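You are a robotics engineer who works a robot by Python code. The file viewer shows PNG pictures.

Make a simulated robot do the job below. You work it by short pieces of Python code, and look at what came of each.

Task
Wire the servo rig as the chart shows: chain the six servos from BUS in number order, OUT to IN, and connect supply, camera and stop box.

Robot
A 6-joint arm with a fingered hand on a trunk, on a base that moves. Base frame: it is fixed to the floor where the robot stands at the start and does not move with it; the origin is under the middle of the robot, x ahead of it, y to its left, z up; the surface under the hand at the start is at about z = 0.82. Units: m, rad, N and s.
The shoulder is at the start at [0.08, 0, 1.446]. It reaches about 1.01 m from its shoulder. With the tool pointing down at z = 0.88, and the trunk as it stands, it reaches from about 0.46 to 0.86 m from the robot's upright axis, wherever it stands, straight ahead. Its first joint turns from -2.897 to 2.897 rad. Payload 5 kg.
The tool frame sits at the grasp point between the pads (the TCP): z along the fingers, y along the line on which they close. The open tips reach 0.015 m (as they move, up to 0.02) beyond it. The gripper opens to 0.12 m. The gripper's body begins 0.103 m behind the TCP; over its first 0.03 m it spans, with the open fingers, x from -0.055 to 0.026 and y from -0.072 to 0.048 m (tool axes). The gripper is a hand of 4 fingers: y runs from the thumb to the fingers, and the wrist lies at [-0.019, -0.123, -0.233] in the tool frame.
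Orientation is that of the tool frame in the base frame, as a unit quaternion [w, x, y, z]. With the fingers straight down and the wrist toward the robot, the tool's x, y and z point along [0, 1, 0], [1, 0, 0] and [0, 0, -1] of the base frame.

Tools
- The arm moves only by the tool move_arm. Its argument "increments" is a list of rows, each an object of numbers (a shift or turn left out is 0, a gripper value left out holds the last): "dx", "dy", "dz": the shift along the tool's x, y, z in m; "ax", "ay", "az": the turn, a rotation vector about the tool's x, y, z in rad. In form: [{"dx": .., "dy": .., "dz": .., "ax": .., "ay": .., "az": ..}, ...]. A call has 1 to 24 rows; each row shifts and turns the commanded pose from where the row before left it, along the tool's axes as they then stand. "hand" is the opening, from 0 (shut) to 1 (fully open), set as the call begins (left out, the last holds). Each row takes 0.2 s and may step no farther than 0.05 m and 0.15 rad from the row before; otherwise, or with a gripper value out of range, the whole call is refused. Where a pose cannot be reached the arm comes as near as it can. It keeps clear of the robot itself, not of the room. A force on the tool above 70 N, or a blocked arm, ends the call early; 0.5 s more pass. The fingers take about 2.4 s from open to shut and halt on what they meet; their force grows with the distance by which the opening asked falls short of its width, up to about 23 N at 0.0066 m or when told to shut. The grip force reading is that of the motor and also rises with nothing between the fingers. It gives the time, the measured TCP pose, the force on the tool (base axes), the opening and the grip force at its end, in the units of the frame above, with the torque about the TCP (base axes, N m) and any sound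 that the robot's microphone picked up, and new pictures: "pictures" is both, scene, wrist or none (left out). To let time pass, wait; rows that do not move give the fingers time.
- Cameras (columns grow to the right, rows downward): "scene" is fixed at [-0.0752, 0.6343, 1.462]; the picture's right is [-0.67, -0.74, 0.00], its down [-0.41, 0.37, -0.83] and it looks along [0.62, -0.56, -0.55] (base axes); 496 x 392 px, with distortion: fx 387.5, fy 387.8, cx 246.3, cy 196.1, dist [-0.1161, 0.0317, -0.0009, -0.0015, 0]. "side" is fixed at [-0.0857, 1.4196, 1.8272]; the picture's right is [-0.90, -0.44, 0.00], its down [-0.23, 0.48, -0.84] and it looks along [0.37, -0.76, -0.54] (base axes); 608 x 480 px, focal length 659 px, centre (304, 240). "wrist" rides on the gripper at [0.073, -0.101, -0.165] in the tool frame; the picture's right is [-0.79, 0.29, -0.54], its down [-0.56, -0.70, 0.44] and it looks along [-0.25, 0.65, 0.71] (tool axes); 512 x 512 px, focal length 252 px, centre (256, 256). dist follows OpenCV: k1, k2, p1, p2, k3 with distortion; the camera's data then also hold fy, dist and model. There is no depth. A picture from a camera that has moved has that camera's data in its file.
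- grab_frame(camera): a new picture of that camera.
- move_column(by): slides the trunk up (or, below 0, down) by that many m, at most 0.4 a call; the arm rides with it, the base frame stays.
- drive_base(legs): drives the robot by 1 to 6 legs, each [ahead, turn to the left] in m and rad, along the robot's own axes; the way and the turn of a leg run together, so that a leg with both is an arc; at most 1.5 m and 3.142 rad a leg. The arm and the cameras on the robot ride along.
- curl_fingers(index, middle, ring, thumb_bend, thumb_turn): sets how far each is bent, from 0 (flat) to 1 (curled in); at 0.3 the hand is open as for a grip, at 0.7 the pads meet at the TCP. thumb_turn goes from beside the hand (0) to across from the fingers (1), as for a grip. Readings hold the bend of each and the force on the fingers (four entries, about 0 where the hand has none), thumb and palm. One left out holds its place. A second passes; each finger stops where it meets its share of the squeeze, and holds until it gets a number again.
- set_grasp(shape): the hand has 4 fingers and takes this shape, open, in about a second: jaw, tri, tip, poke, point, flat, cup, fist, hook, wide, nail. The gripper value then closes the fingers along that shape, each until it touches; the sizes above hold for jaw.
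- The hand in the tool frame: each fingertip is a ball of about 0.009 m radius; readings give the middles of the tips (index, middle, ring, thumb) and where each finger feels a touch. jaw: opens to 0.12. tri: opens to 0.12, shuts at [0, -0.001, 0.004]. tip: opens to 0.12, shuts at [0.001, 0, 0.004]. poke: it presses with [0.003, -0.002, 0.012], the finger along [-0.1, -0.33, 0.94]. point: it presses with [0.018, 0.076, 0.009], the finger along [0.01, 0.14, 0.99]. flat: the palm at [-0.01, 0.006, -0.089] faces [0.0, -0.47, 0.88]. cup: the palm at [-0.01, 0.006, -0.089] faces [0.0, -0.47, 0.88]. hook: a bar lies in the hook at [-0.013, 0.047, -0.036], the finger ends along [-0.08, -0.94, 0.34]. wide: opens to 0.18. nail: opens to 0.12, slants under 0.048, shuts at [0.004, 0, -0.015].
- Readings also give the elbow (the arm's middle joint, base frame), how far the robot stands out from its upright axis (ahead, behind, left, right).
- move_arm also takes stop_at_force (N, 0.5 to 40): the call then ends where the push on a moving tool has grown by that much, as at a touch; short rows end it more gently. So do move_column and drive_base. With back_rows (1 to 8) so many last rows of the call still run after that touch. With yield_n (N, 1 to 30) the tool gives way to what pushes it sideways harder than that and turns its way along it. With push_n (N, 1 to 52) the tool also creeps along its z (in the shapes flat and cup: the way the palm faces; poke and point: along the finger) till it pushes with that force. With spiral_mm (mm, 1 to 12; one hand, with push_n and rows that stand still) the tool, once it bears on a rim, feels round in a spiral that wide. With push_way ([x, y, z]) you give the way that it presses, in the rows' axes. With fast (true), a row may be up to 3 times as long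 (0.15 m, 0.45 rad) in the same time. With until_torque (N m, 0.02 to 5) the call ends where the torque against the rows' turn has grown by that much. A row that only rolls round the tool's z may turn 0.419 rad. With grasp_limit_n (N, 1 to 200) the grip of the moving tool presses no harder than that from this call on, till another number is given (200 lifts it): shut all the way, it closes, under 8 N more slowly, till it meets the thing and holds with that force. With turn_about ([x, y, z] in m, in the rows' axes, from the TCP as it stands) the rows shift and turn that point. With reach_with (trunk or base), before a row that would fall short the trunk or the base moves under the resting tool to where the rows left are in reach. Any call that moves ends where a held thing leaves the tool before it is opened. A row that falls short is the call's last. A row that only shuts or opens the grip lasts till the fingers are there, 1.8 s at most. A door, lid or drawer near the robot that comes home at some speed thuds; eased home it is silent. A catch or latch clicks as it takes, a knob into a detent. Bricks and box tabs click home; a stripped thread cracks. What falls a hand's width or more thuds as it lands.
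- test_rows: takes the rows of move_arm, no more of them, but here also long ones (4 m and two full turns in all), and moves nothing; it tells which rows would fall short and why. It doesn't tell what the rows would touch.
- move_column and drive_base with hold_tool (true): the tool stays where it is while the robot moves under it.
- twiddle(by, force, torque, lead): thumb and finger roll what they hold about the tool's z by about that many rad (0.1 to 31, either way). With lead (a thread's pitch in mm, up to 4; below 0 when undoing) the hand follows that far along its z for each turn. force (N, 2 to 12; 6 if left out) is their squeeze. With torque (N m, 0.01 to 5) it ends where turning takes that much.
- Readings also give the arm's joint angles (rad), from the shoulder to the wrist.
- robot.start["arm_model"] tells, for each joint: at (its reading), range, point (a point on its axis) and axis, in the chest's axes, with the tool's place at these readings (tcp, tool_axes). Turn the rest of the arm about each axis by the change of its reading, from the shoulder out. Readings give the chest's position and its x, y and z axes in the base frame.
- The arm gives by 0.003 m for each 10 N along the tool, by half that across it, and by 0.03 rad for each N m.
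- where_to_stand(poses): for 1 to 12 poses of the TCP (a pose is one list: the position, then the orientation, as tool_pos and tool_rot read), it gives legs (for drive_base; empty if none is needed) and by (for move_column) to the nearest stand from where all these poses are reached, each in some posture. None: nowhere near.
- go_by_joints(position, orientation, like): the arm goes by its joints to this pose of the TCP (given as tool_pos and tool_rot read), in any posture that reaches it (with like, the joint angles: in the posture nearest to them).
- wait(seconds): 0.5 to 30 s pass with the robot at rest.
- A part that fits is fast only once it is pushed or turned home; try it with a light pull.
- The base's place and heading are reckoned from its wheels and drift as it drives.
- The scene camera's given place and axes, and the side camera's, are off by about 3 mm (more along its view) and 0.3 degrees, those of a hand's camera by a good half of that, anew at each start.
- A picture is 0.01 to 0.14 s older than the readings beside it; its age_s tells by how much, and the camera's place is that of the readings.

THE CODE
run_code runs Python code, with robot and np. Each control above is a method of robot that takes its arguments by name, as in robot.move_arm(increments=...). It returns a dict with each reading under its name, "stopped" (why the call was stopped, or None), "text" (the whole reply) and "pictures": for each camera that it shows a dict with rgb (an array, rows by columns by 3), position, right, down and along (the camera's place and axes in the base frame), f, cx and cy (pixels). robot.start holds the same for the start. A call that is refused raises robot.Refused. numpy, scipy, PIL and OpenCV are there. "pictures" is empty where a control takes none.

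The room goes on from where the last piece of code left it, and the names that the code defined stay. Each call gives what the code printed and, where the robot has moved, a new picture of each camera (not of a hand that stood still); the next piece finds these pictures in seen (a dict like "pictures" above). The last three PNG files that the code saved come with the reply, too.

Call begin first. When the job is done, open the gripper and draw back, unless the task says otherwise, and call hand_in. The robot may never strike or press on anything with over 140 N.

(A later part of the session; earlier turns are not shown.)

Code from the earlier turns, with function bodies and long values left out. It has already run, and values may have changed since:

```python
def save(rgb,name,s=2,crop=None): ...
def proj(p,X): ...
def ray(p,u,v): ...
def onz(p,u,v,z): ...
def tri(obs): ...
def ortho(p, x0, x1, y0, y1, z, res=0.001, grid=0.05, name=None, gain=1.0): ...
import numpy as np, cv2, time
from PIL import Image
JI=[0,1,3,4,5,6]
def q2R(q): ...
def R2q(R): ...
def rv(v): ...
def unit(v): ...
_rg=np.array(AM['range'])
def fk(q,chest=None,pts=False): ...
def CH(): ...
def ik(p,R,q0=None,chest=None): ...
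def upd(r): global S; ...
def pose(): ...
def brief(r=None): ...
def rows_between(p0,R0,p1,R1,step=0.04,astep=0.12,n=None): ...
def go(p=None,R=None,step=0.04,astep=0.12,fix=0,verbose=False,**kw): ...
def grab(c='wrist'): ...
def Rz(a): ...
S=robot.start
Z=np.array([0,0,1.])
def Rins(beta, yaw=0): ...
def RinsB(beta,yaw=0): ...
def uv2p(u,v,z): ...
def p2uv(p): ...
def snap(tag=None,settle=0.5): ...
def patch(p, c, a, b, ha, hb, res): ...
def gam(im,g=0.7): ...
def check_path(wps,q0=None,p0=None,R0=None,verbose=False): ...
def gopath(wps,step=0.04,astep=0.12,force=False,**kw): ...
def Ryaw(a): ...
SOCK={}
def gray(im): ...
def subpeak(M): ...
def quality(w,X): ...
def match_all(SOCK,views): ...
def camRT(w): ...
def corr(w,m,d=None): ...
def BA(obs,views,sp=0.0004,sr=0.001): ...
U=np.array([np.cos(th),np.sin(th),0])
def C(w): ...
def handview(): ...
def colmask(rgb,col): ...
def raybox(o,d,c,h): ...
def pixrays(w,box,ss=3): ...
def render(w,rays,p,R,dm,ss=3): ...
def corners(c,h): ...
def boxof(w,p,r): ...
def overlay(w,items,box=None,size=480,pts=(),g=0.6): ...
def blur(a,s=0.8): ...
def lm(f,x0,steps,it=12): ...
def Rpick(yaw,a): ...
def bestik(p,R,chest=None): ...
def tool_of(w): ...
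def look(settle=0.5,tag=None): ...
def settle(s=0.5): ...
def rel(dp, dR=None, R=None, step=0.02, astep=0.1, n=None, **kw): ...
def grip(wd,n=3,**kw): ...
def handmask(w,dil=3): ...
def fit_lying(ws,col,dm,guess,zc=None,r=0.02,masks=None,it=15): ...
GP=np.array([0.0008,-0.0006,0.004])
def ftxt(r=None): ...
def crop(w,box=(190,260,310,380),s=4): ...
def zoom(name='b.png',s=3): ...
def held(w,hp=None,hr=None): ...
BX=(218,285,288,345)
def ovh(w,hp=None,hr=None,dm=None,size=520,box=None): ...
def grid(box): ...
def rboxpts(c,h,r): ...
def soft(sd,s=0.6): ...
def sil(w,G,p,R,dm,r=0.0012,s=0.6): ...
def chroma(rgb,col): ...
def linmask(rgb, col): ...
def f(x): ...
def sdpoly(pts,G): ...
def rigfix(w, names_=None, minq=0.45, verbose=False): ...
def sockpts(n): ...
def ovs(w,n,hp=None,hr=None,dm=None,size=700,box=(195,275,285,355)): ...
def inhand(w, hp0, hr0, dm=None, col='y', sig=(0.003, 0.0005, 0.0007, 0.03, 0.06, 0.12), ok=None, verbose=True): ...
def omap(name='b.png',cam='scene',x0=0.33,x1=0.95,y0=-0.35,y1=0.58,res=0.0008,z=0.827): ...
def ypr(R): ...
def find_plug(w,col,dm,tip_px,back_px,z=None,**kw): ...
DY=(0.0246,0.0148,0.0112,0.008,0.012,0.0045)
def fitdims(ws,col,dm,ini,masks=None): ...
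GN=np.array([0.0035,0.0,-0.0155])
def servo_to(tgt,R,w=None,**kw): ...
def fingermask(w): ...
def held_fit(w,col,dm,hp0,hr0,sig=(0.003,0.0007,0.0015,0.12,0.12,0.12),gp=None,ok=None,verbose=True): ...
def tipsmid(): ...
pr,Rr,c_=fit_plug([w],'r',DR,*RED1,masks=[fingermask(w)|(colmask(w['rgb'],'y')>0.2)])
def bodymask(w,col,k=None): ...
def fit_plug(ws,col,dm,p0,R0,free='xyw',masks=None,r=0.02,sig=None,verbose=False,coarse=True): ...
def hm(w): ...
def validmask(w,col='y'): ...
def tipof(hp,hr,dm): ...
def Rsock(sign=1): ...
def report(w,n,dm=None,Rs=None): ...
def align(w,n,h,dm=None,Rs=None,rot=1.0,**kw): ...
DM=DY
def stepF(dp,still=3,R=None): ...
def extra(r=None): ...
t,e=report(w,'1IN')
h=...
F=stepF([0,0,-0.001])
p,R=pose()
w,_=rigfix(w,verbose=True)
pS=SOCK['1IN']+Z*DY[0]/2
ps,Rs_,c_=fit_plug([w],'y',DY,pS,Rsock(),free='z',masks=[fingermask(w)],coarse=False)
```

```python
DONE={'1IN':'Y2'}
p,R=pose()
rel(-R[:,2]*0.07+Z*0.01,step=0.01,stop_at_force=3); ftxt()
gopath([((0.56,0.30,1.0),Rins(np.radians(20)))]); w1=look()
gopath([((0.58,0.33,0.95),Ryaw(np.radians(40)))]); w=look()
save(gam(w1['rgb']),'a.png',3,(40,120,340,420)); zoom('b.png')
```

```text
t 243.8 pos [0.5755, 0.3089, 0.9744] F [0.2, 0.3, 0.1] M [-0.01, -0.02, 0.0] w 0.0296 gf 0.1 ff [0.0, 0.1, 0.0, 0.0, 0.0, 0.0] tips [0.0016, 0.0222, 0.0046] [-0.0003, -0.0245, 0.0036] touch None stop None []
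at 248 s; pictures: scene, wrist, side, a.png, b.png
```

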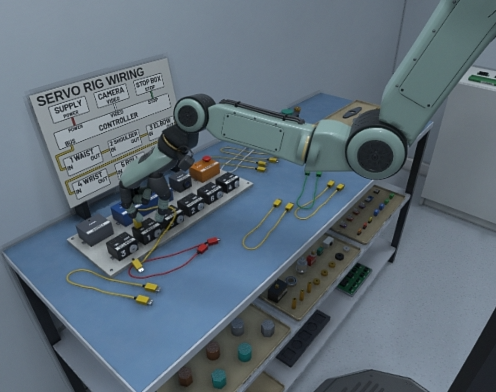

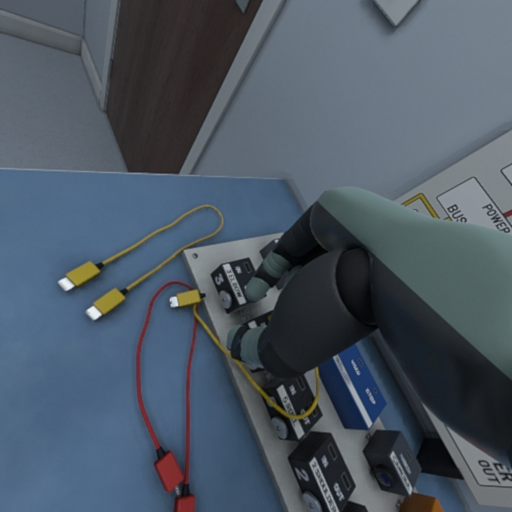

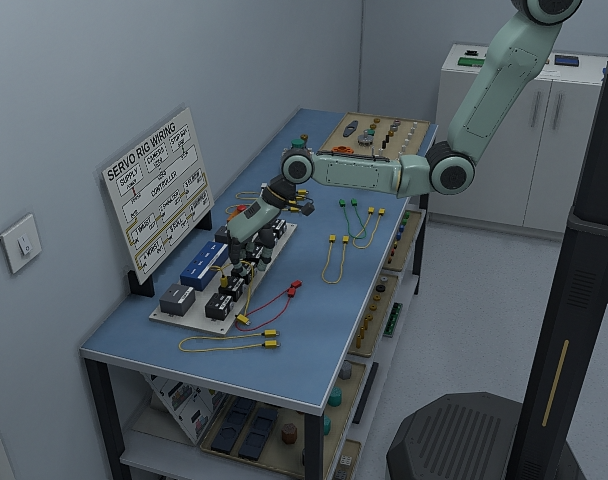

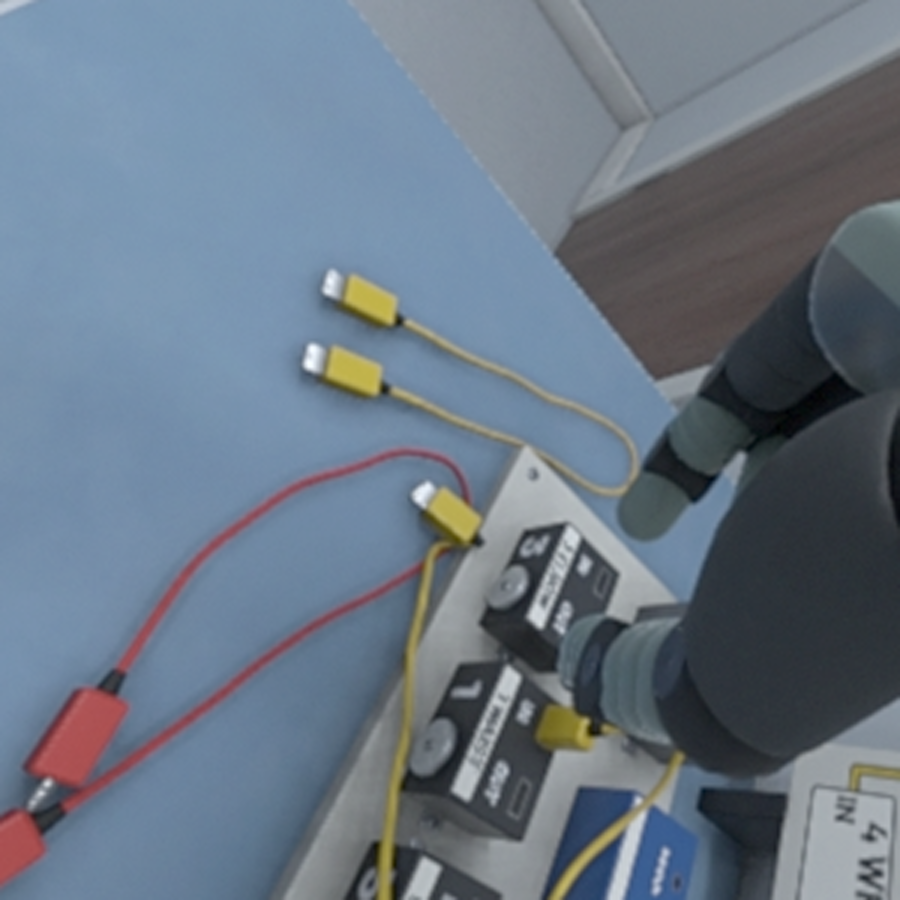

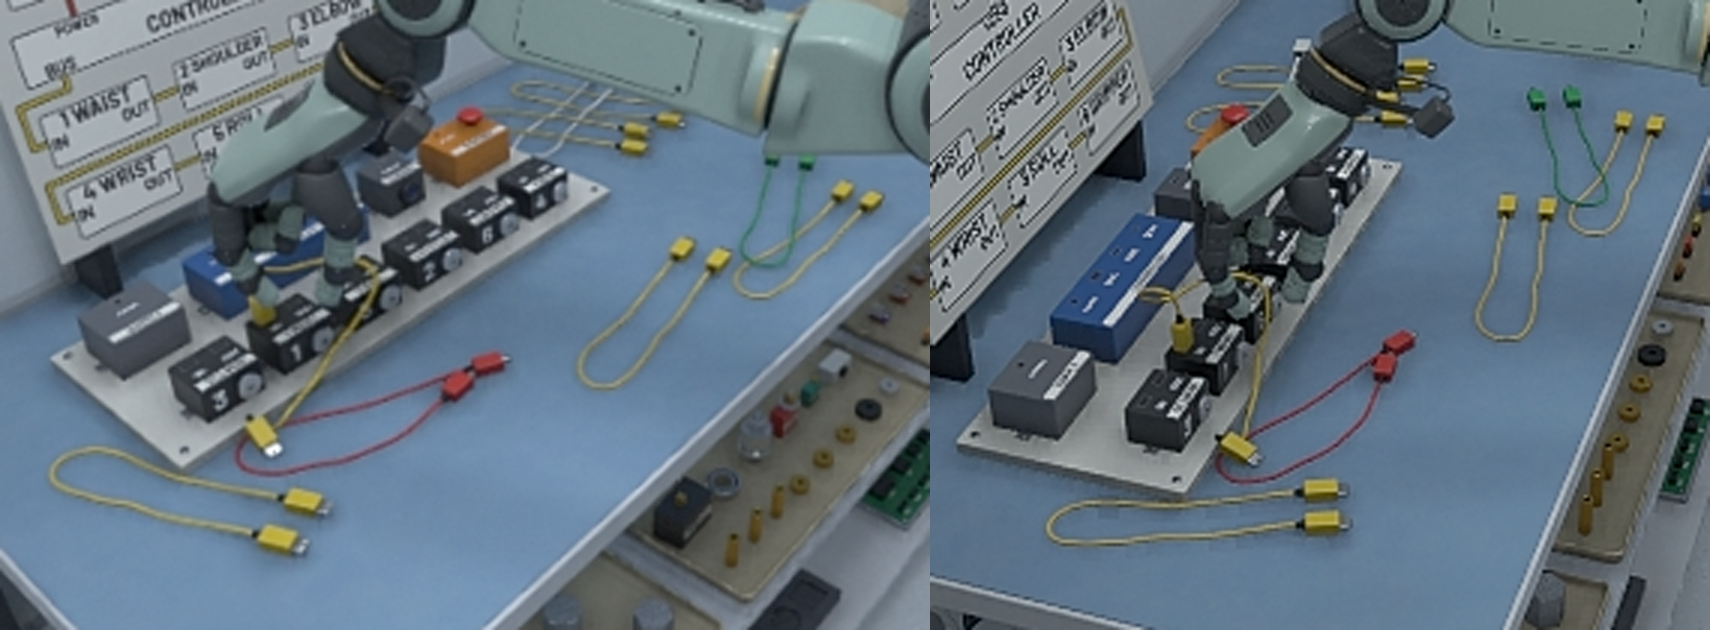

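```python
w2=w
gopath([((0.58,0.40,0.93),Rins(np.radians(20))),((0.61,0.45,0.885),Rins(np.radians(40)))]); w3=look()
X1,_=tri([(w1,191,291),(w2,186,298)]); print(X1,_)
ws=[w1,w2,w3]
res_=[]
for pit in (10,35):
    p0=X1; R0=Rz(np.radians(160))@rv([0,np.radians(pit),0])
    res_.append(fit_plug(ws,'y',DY,p0,R0,free='xyzwpr',masks=[hm(x_) for x_ in ws])); print(res_[-1][0],ypr(res_[-1][1]),res_[-1][2])
pA,RA,_=min(res_,key=lambda t:t[2])
Image.fromarray(np.hstack([overlay(x_,[(pA,RA,DY)],size=450) for x_ in ws])).save('a.png')
```

```text
[0.5815 0.379  0.8337] [array([-0.67, -0.55]), array([ 1.07, -0.23])]
[0.5836 0.3784 0.8318] [177.9676  18.0911  10.6224] 86.61712792064336
[0.5836 0.3784 0.8318] [177.9655  18.0905  10.6211] 86.62205529236206
at 251 s; pictures: scene, wrist, side, a.png
```

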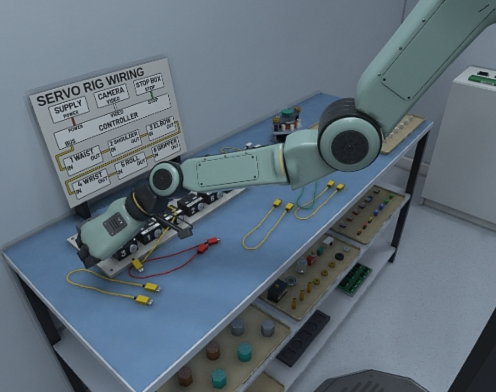

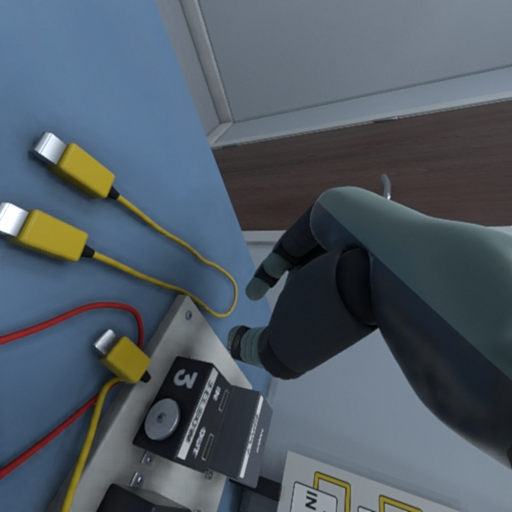

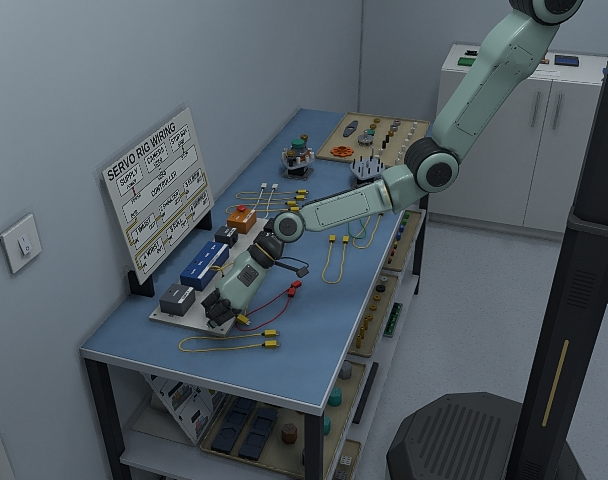

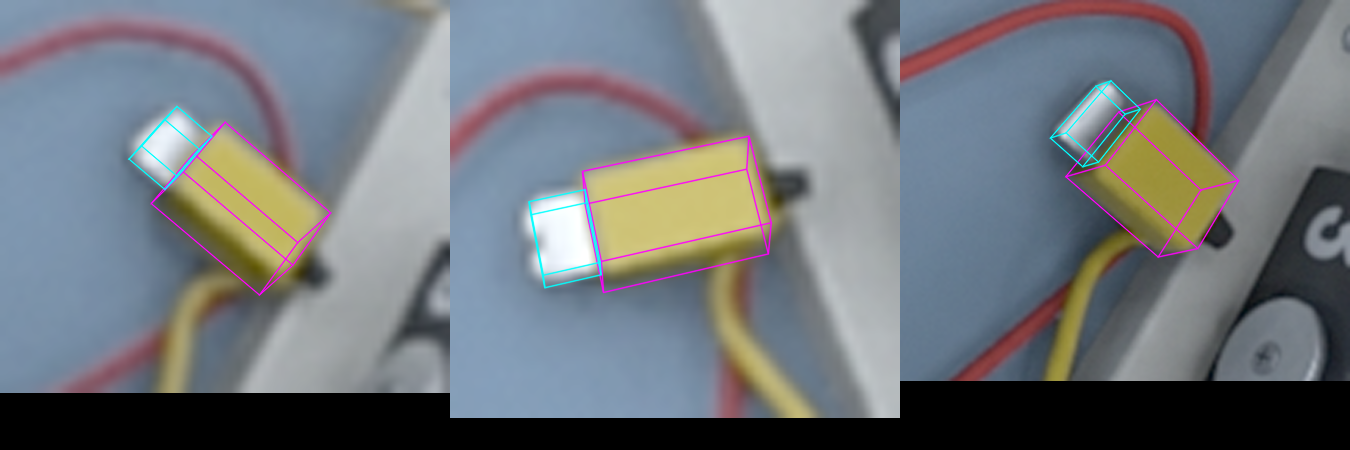

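```python
lib12=r'''
def HRrel(a): c,s=np.cos(a),np.sin(a); return np.array([[c,0,s],[0,-1,0],[s,0,-c]])
def colz(): return S['chest position'][2]-1.4458
def margin(q):
    m=np.minimum(q-_rg[:,0],_rg[:,1]-q)[JI]; m[2]=min(m[2],q[3]-0.35); return min(m.min(),abs(q[5])-0.1)
def colchoice(poses,hs=(0.11,0.05,0,-0.05,-0.1,-0.15),verbose=True):
    cp,cR=CH(); out=[]
    for h in hs:
        c=(np.array([cp[0],cp[1],1.4458+h]),cR); ms=[]
        for p,R in poses:
            q,e=bestik(np.array(p),R,c); el=fk(q,c,pts=True)[2][3]
            ms.append(margin(q)-e*30-max(0,0.95-el[2])*5)
        out.append(min(ms))
        if verbose: print(h,np.round(ms,2))
    return hs[int(np.argmax(out))]
def column(h,hold=True):
    by=h-colz()
    if abs(by)<0.008: return
    by=min(by,S['trunk travel left (down, up)'][1]-0.002)
    r=upd(robot.move_column(by=float(by),hold_tool=hold))
    if r['stopped']: print('column:',r['stopped'])
    settle()
def bestik(p,R,chest=None):
    j1=-np.arctan2(p[1],p[0]); best=None
    for s5,s7 in ((0.3,-1.0),(0.5,-2.2),(-0.5,1.5),(-0.5,2.7),(0,-2.9)):
        q,e=ik(p,R,[j1,0.5,0,1.2,s5,-1.4,s7],chest)
        if best is None or e<best[1]: best=(q,e)
        if e<1e-4 and q[5]<0: return q,e
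    return best
'''
exec(lib12)
Rp=RA@HRrel(np.radians(30)).T; tgt=pA-RA[:,0]*0.004-Rp@GP
Ri=Rsock()@HRrel(np.radians(30)).T
hc=colchoice([(tgt,Rp),(tgt+Z*0.06,Rp),(SOCK['BUS']+Z*0.02,Ri)]); print(hc)
```

```text
0.11 [-1.24 -0.4  -0.51]
0.05 [-0.4   0.32  0.27]
0 [0.26 0.51 0.57]
-0.05 [0.51 0.38 0.66]
-0.1 [0.41 0.27 0.71]
-0.15 [0.29 0.17 0.72]
-0.05
at 251 s; pictures: none, as the robot has not moved
```

```python
p,R=pose(); gopath([((0.57,0.42,0.95),Rins(np.radians(10)))]); column(-0.05); grip(0.024)
gopath([(tgt+Z*0.05-U*0.01,Rp)]); settle(); gopath([(tgt+Z*0.02,Rp)],step=0.01); w=look()
pA2,RA2,c_=fit_plug([w],'y',DY,pA,RA,free='xy',masks=[fingermask(w)],coarse=False); print(pA2-pA,c_); im1=overlay(w,[(pA,RA,DY)],BX,size=450)
servo_to(tgt,Rp,w,step=0.002,stop_at_force=2.5); ftxt(); w=look(); print(tool_of(w)[0]-tgt)
Image.fromarray(np.hstack([im1,overlay(w,[(pA,RA,DY)],BX,size=450),crop(w,(195,260,345,410),3)])).save('a.png')
```

```text
[0.0008 0.     0.    ] 52.79247728071158
t 262.6 pos [0.5896, 0.3802, 0.8493] F [0.6, -0.2, 0.5] M [0.0, 0.0, 0.03] w 0.0235 gf 0.1 ff [0.0, 0.0, 0.6, 0.0, 0.0, 0.0] tips [0.0003, 0.0207, 0.0045] [-0.0003, -0.0221, 0.0041] touch [None, None, [-0.0406, 0.0308, -0.0315], None] stop stopped in row 7: the force on the tool changed by as much as was asked; the commanded pose now lies on the row's line, as far along as the tool got []
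[-0.0006 -0.0011  0.0121]
at 263 s; pictures: scene, wrist, side, a.png
```

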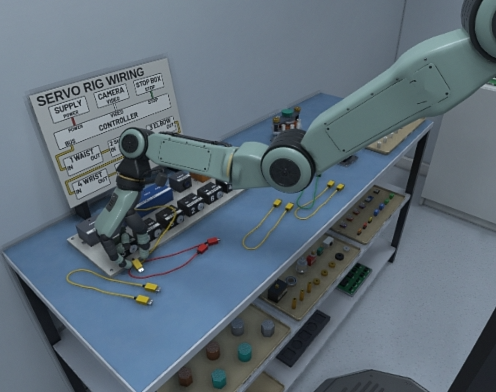

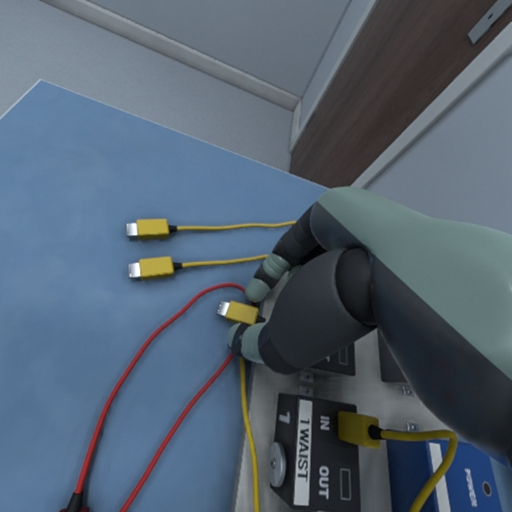

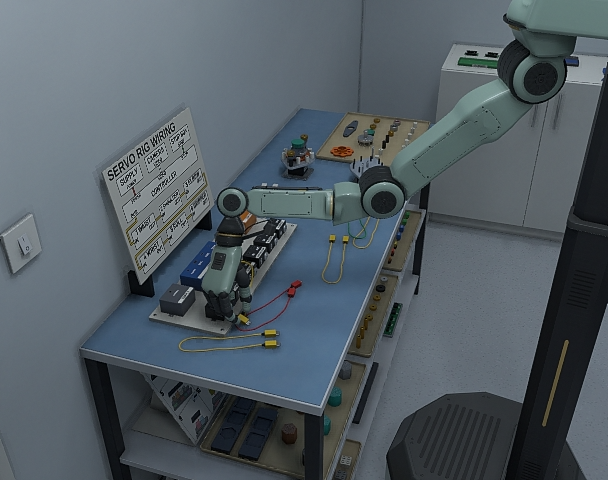

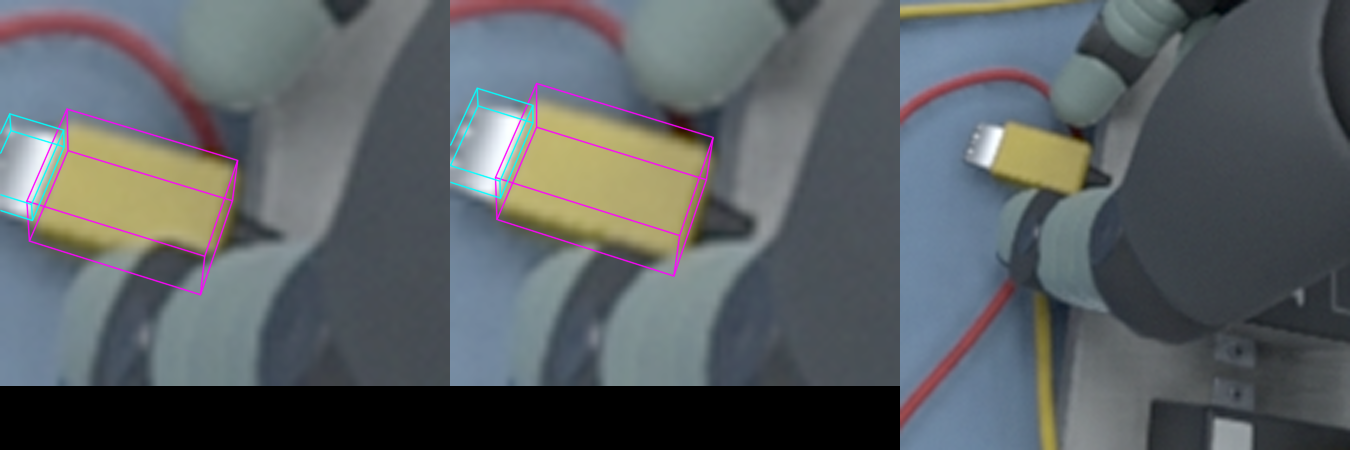

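```python
rel([0,0,0.008],step=0.004); w=look()
Rp=RA@rv([np.radians(-5),0,0])@HRrel(np.radians(8)).T; tgt=pA+np.array([0.0005,0,0])-RA[:,0]*0.003-Rp@GP
servo_to(tgt+Z*0.015,Rp,w,step=0.005,astep=0.05); w=look()
servo_to(tgt-Z*0.001,Rp,w,step=0.002,stop_at_force=3); ftxt(); w=look(); print(tool_of(w)[0]-tgt); im1=overlay(w,[(pA,RA,DY)],BX,size=450)
upd(robot.move_arm(increments=[{}]*8,hand=0,grasp_limit_n=10)); ftxt(); w=look()
p,R=tool_of(w); HP=R.T@(pA-p); HR=R.T@RA
Image.fromarray(np.hstack([im1,ovh(w,size=450),crop(w,(195,260,345,410),3)])).save('a.png')
```

```text
t 269.4 pos [0.5864, 0.3785, 0.8409] F [-1.0, -0.3, 1.3] M [0.01, -0.03, -0.01] w 0.0206 gf 0.2 ff [0.0, 0.1, 0.0, 0.0, 0.0, 0.1] tips [0.0003, 0.02, 0.0043] [-0.0003, -0.0221, 0.0041] touch None stop stopped in row 9: the force on the tool changed by as much as was asked; the commanded pose now lies on the row's line, as far along as the tool got []
[ 0.0004 -0.0008  0.0038]
t 272.2 pos [0.5867, 0.3788, 0.8397] F [-0.16, 0.1, 0.25] M [-0.01, 0.0, -0.02] w 0.0166 gf 10.1 ff [7.9, 0.0, 0.0, 0.0, 7.8, 0.0] tips [0.0022, 0.0145, 0.0045] [-0.0002, -0.0155, 0.0033] touch [[0.0019, 0.0078, 0.0038], None, None, [0.0011, -0.0082, 0.002]] stop None []
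at 273 s; pictures: scene, wrist, side, a.png
```

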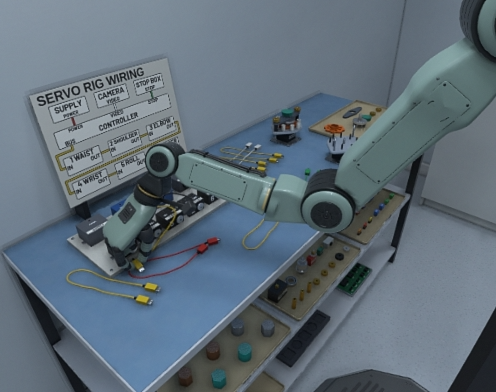

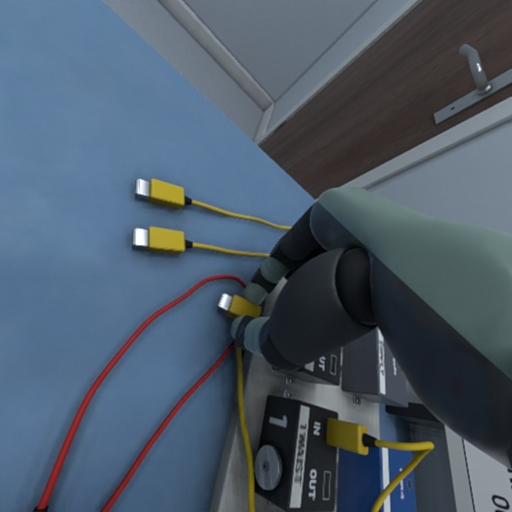

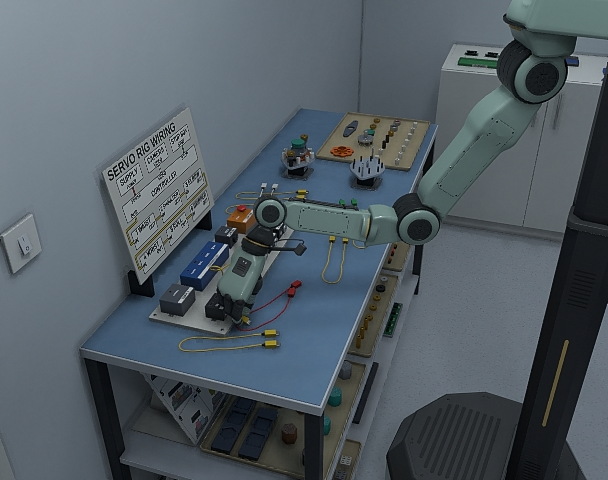

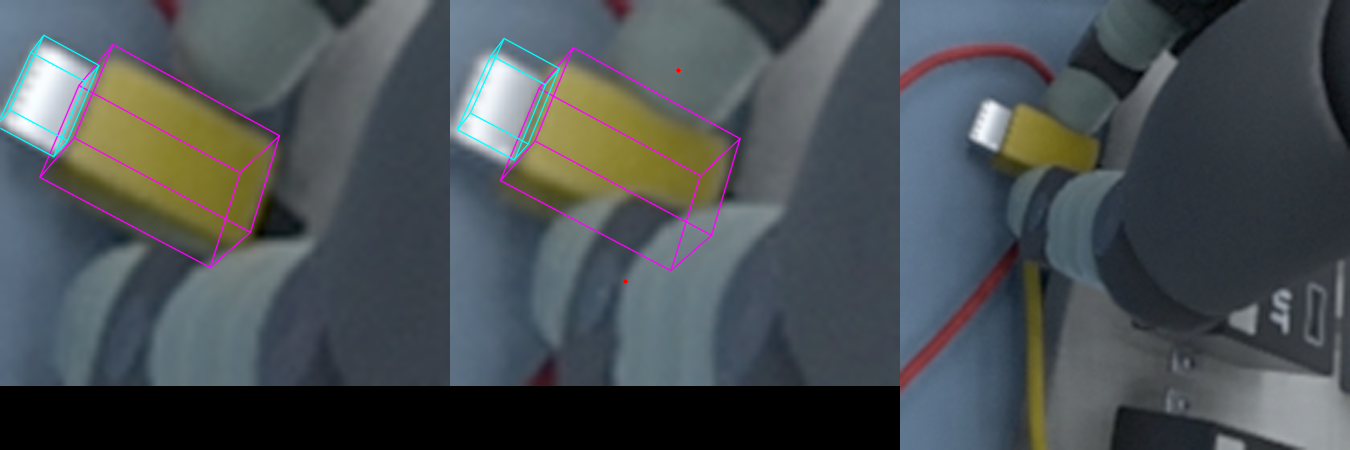

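```python
rel([0,0,0.02],step=0.005); ftxt()
Rh=Rz(np.radians(170))@HR.T
print(check_path([((0.44,0.30,0.86),Rh)],verbose=True))
gopath([((0.52,0.33,0.862),Rh),((0.44,0.30,0.86),Rh)],step=0.01,stop_at_force=4); w=look(); ftxt()
zoom('b.png'); Image.fromarray(crop(w,(150,220,400,470),3)).save('a.png')
```

```text
t 273.8 pos [0.5873, 0.3798, 0.858] F [-0.9, 0.2, 0.5] M [-0.01, -0.02, 0.0] w 0.0166 gf 10.5 ff [7.9, 0.1, 0.0, 0.0, 7.9, 0.0] tips [0.0022, 0.0145, 0.0045] [-0.0002, -0.0155, 0.0033] touch [[0.0024, 0.0084, 0.0036], None, None, [0.001, -0.0083, 0.0019]] stop None []
   [-0.37  0.11  0.    1.81  0.68 -1.59 -0.85] 0.0
(7.274371959189734e-10, np.float64(0.12440721295841373), np.float64(0.9951893892755957), array([-0.3738,  0.1106,  0.    ,  1.8141,  0.6802, -1.5905, -0.8521]))
t 281.6 pos [0.4381, 0.2998, 0.8601] F [-0.24, -0.31, 0.09] M [-0.02, 0.0, 0.01] w 0.0152 gf 9.9 ff [7.8, 0.0, 0.0, 0.0, 7.8, 0.1] tips [0.0021, 0.0156, 0.005] [0.0004, -0.0146, 0.0019] touch [[0.0017, 0.0088, 0.0051], None, None, [-0.0001, -0.0074, 0.0022]] stop None []
at 282 s; pictures: scene, wrist, side, b.png, a.png
```

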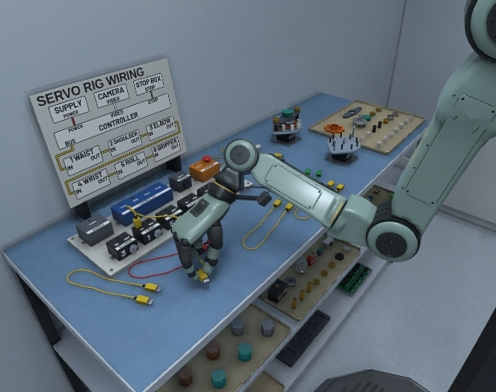

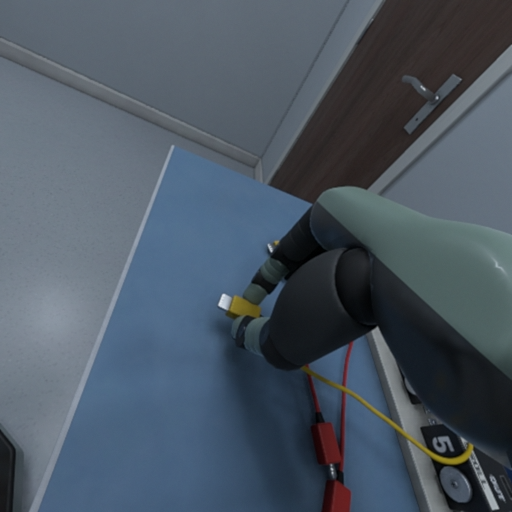

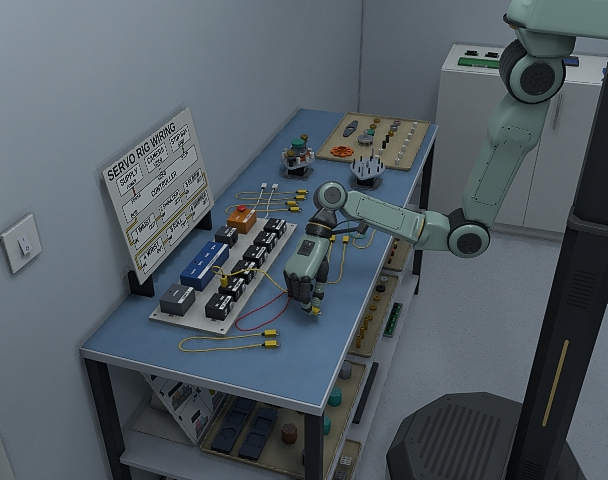

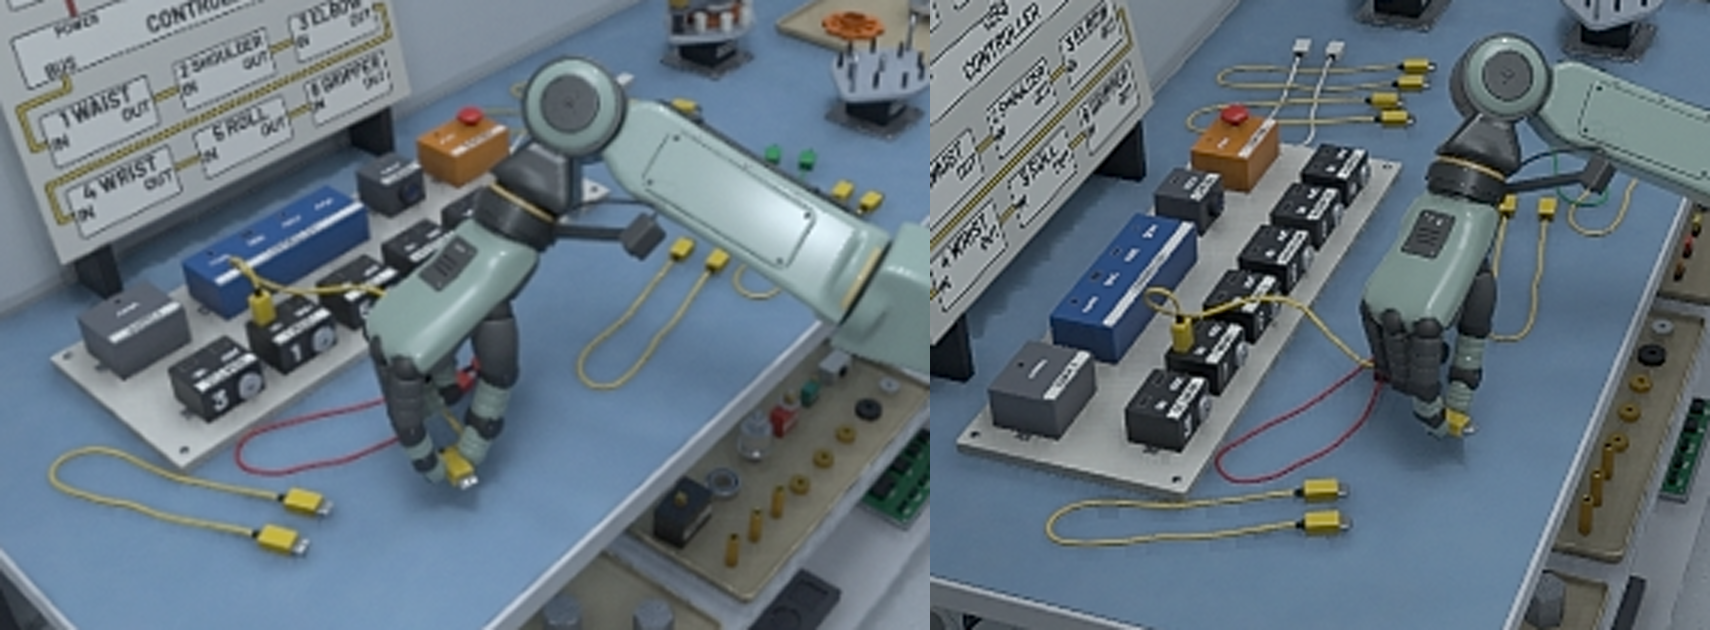

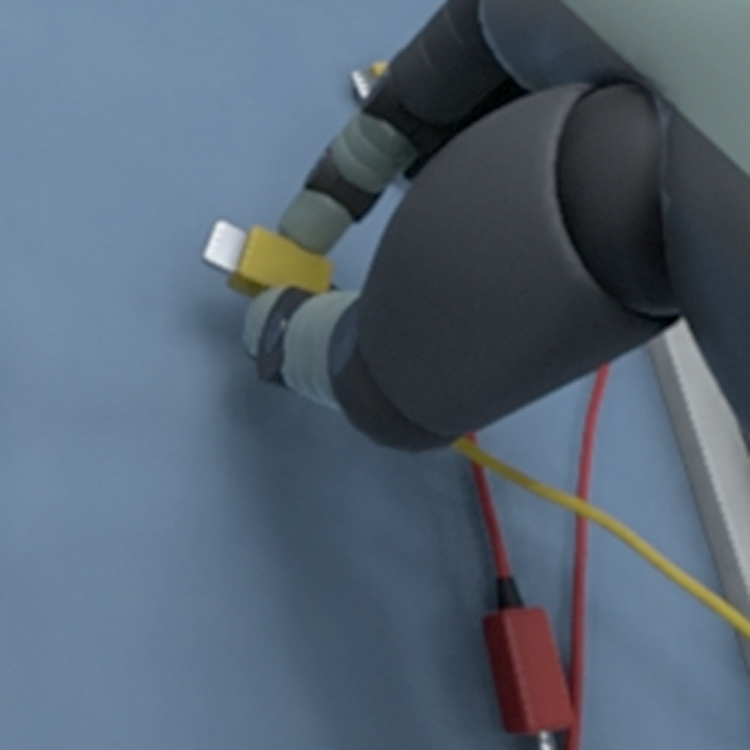

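```python
lib13=r'''
def hfit(w,gp=None,sig=(0.0015,0.0007,0.0007,0.06,0.1,0.12),nail=False,verbose=True):
    global HP,HR
    ok=None if nail else validmask(w)
    HP,HR=held_fit(w,COL,DM,HP,HR,sig=sig,gp=(GN if nail else GP),ok=ok,verbose=verbose)
def pedfit(w,extra_mask=None):
    global PED
    mk=fingermask(w)|cv2.dilate((colmask(w['rgb'],COL)>0.3).astype(np.uint8),np.ones((3,3),np.uint8)) if COL!=PEDCOL else fingermask(w)
    p,R,c=fit_plug([w],PEDCOL,DY,PED[0],PED[1],masks=[mk],coarse=False)
    print('ped',p,ypr(R)[0].round(1),'moved %.1f mm'%(np.linalg.norm(p-PED[0])*1000),'cost %.0f'%c); PED=(p,R)
def over_ped(yaw,via=(),nail=False,h=0.025,back=0.03):
    Rt=Rz(yaw)@HR.T; pt=PED[0]+Z*0.0113
    gopath(list(via)+[(pt+Z*h-Rt@HP-Rz(yaw)[:,0]*back,Rt)],step=0.015,astep=0.08)
    w=look(); hfit(w,nail=nail); pedfit(w)
    return w,overlay(w,[held(w)+(DM,),PED+(DY,)],(165,255,295,385),size=400)
def set_on_ped(w,yaw,nail=False,shift=0.0):
    Rt=Rz(yaw)@HR.T; pt=PED[0]+Z*0.0113+Rz(yaw)[:,0]*shift
    servo_to(pt+Z*0.008-Rt@HP,Rt,w,step=0.01); w=look()
    servo_to(pt+Z*0.004-Rt@HP,Rt,w,step=0.01); settle()
    rel([0,0,-0.009],step=0.001,stop_at_force=2); w=look(); print('set down at',(held(w)[0]-pt)*1000,S['finger forces'])
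    im=overlay(w,[held(w)+(DM,),PED+(DY,)],(195,265,295,365),size=400)
    upd(robot.move_arm(increments=[{}]*4,hand=0.028/0.12)); rel([0,0,0.025],step=0.006)
    return pt,im
def regrip_look(py,yaw,a=45,h=0.032,back=0.043):
    Rp=Rpick(yaw,np.radians(a)); d=Rz(yaw)[:,0]
    gopath([(py+Z*(h+0.01)-d*0.02,Rp),(py+Z*h-d*back,Rp)],step=0.02,astep=0.1); w=look()
    best=min([fit_plug([w],COL,DM,py,Rz(yaw+dy),masks=[fingermask(w)]) for dy in (0,)],key=lambda t:t[2])
    py,Ry,c=best; print('on rest',py,ypr(Ry)[0].round(1),'cost %.0f'%c)
    return w,py,Ry,overlay(w,[(py,Ry,DM)],size=400)
def regrip(w,py,Ry,a=45,back=0.0045,wd=0.025):
    global HP,HR
    grip(wd,2)
    for k in range(3):
        Rp=Ry@HRrel(np.radians(a)).T; tgt=py-Ry[:,0]*back+Ry[:,2]*0.0003-Rp@GP
        if k==0: servo_to(tgt+Z*0.018,Rp,w,step=0.01); w=look(); 
        if k==1:
            r=servo_to(tgt,Rp,w,step=0.003,stop_at_force=2.5)
            if r['stopped']: ftxt()
        if k==2: servo_to(tgt,Rp,w,step=0.003,stop_at_force=2.5)
        if k>0:
            w=look(); py,Ry,c=fit_plug([w],COL,DM,py,Ry,masks=[fingermask(w)],coarse=False)
    p,R=tool_of(w); HP=R.T@(py-p); HR=R.T@Ry; print('plug centre from pinch (mm, plug axes)',(HR.T@(HP-GP)*1000).round(1),'cost %.0f'%c)
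    im0=ovh(w,dm=DM,size=400,box=(210,280,285,355))
    upd(robot.move_arm(increments=[{}]*8,hand=0,grasp_limit_n=6))
    upd(robot.move_arm(increments=[{}]*5,hand=0,grasp_limit_n=200))
    rel([0,0,0.025],step=0.005); w=look(); ftxt()
    off=HR.T@(HP-GP); HP=GP+HR@np.array([off[0],0.0003,off[2]])
    hfit(w,sig=(0.001,0.0005,0.0005,0.05,0.05,0.1))
    return w,np.hstack([im0,ovh(w,dm=DM,size=400,box=(210,280,285,355))])
def show(*ims,name='a.png'):
    H=max(i.shape[0] for i in ims); Image.fromarray(np.hstack([np.pad(i,((0,H-i.shape[0]),(0,0),(0,0))) for i in ims])).save(name)
'''
exec(lib13); COL='y'; PEDCOL='r'; PED=(pr,Rr)
hfit(w,sig=(0.0015,0.001,0.001,0.08,0.15,0.2)); im0=ovh(w,size=400)
yawT=np.radians(75)
print(colchoice([(PED[0]+Z*0.012,Rpick(yawT+0.3,np.radians(45))),(PED[0]+Z*0.03,Rpick(yawT,np.radians(8)))],hs=(0.05,0,-0.05)))
w,im=over_ped(yawT,via=[((0.47,0.2,0.865),Rz(np.radians(120))@HR.T)])
show(im0,im); zoom()
```

```text
held mm [ 0.16  0.93 -0.5 ] deg [3.2 0.4 3.3] cost 156
0.05 [0.22 0.25]
0 [0.19 0.26]
-0.05 [0.18 0.28]
0.05
held mm [0.05 0.47 0.01] deg [-0.8 -0.2 -0.3] cost 660
ped [0.5348 0.1922 0.8268] -109.4 moved 4.7 mm cost 12
at 287 s; pictures: scene, wrist, side, a.png, b.png
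```

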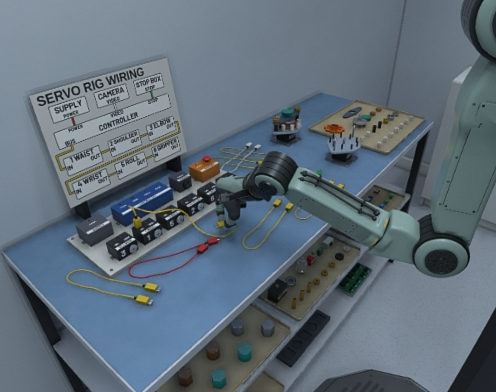

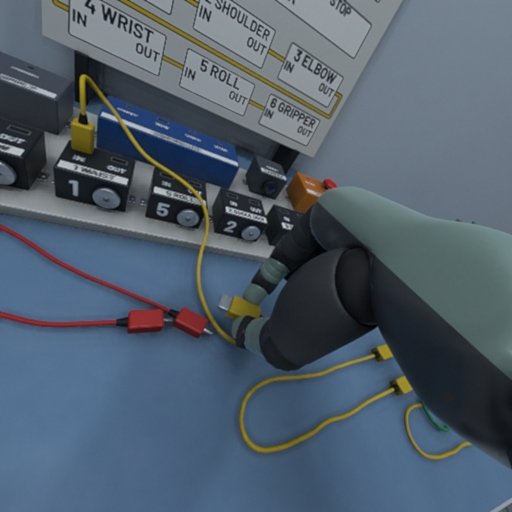

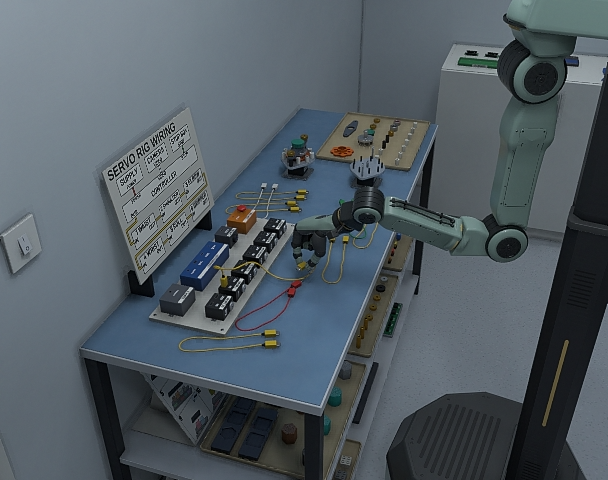

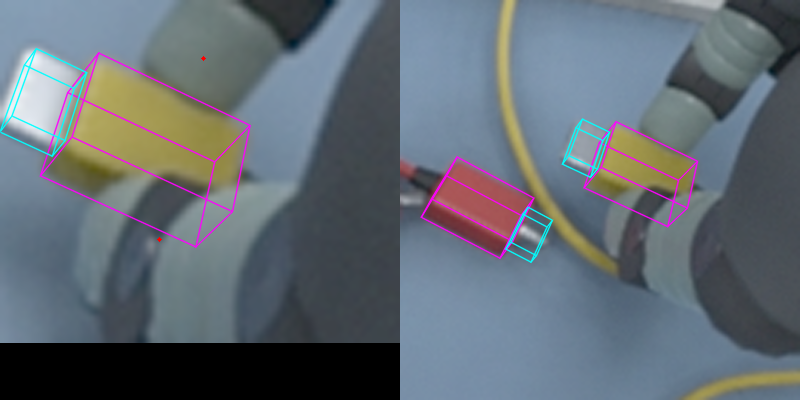

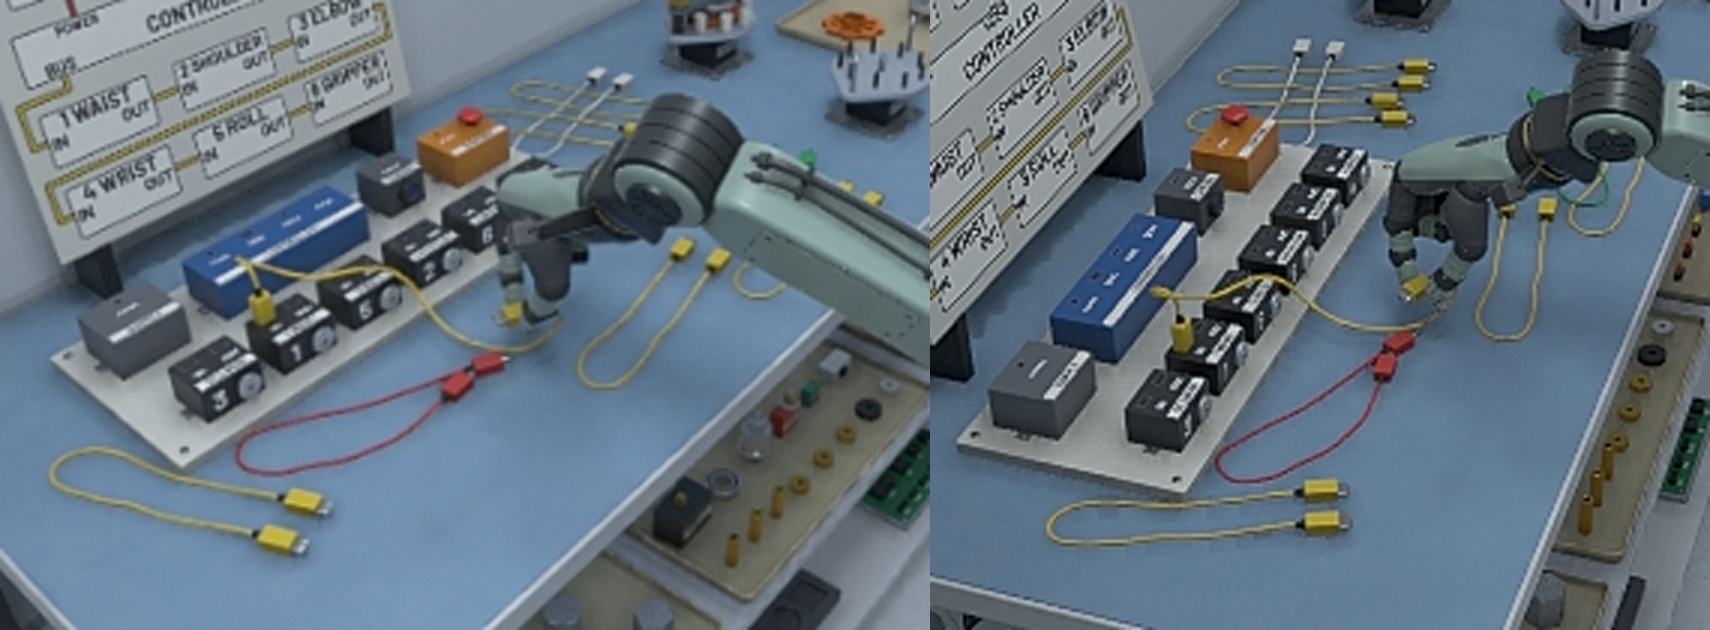

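```python
yawT=np.radians(72)
rel([0,0,-0.012],step=0.005); w=look()
pt,im1=set_on_ped(w,yawT)
w,py,Ry,im2=regrip_look(pt,yawT)
show(im1,im2,crop(w,(150,240,350,440),2))
```

```text
set down at [-0.9018  0.892   0.6061] [8.4, 0.0, 0.1, 0.0, 8.2, 0.0]
on rest [0.53   0.2022 0.8381] 90.5 cost 42
at 299 s; pictures: scene, wrist, side, a.png
```

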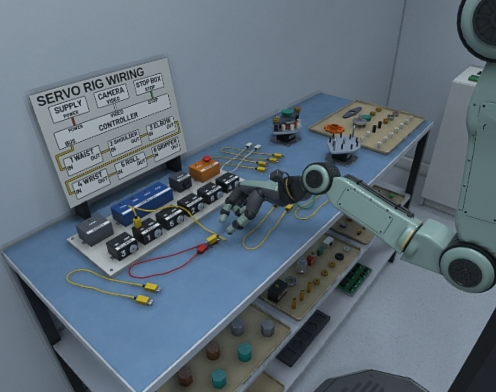

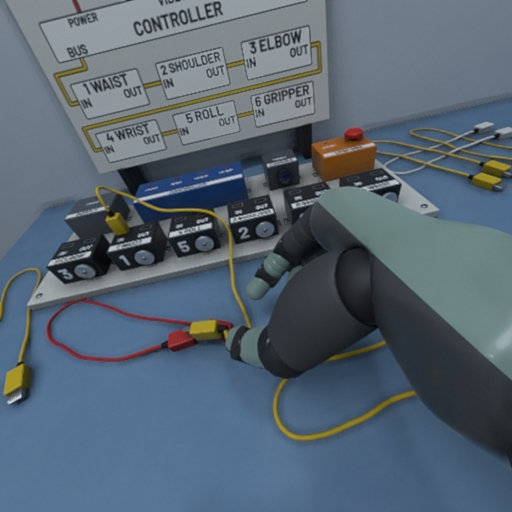

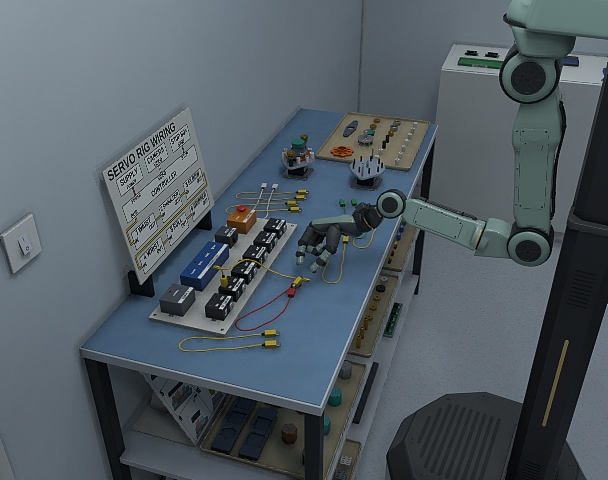

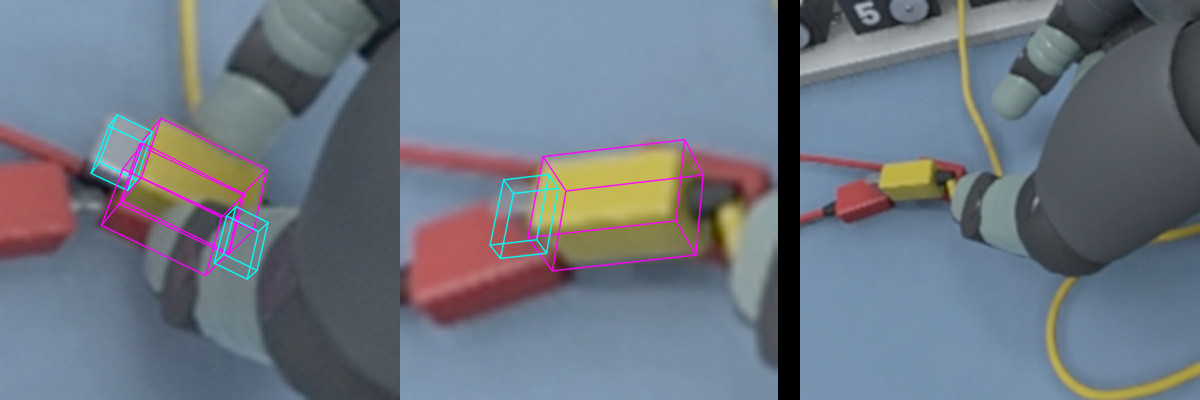

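```python
def fit6(ws,p0,R0,col=None,dm=None,rolls=(0,45,90,-45),pitches=(0,)):
    col=col or COL; dm=dm or DM; out=[]
    mk=[fingermask(x_) for x_ in ws]
    for ro in rolls:
        for pi in pitches:
            p,R,c=fit_plug(ws,col,dm,p0,R0@rv([0,np.radians(pi),0])@rv([np.radians(ro),0,0]),free='xyzwpr',masks=mk); out.append((p,R,c)); print(ro,p,ypr(R).round(1),round(c,1))
    return min(out,key=lambda t:t[2])
w1=w
gopath([(py+Z*0.05+np.array([0.01,-0.03,0]),Rpick(np.radians(100),0))]); w2=look()
gopath([(py+Z*0.05+np.array([0.04,0.0,0]),Rpick(np.radians(170),np.radians(-25)))]); w3=look()
ws=[w1,w2,w3]
py6,Ry6,c=fit6(ws,py,Ry)
show(*[overlay(x_,[(py6,Ry6,DY)],size=450) for x_ in ws])
```

```text
0 [0.5267 0.1994 0.8426] [ 80.   16.1 -22.8] 125.6
45 [0.5283 0.1999 0.8402] [ 96.5 -12.2  25.2] 142.7
90 [0.5278 0.1995 0.8407] [88.4 -0.  92.5] 141.2
-45 [0.5269 0.1994 0.8426] [ 76.5  16.2 -43. ] 123.8
at 305 s; pictures: scene, wrist, side, a.png
```

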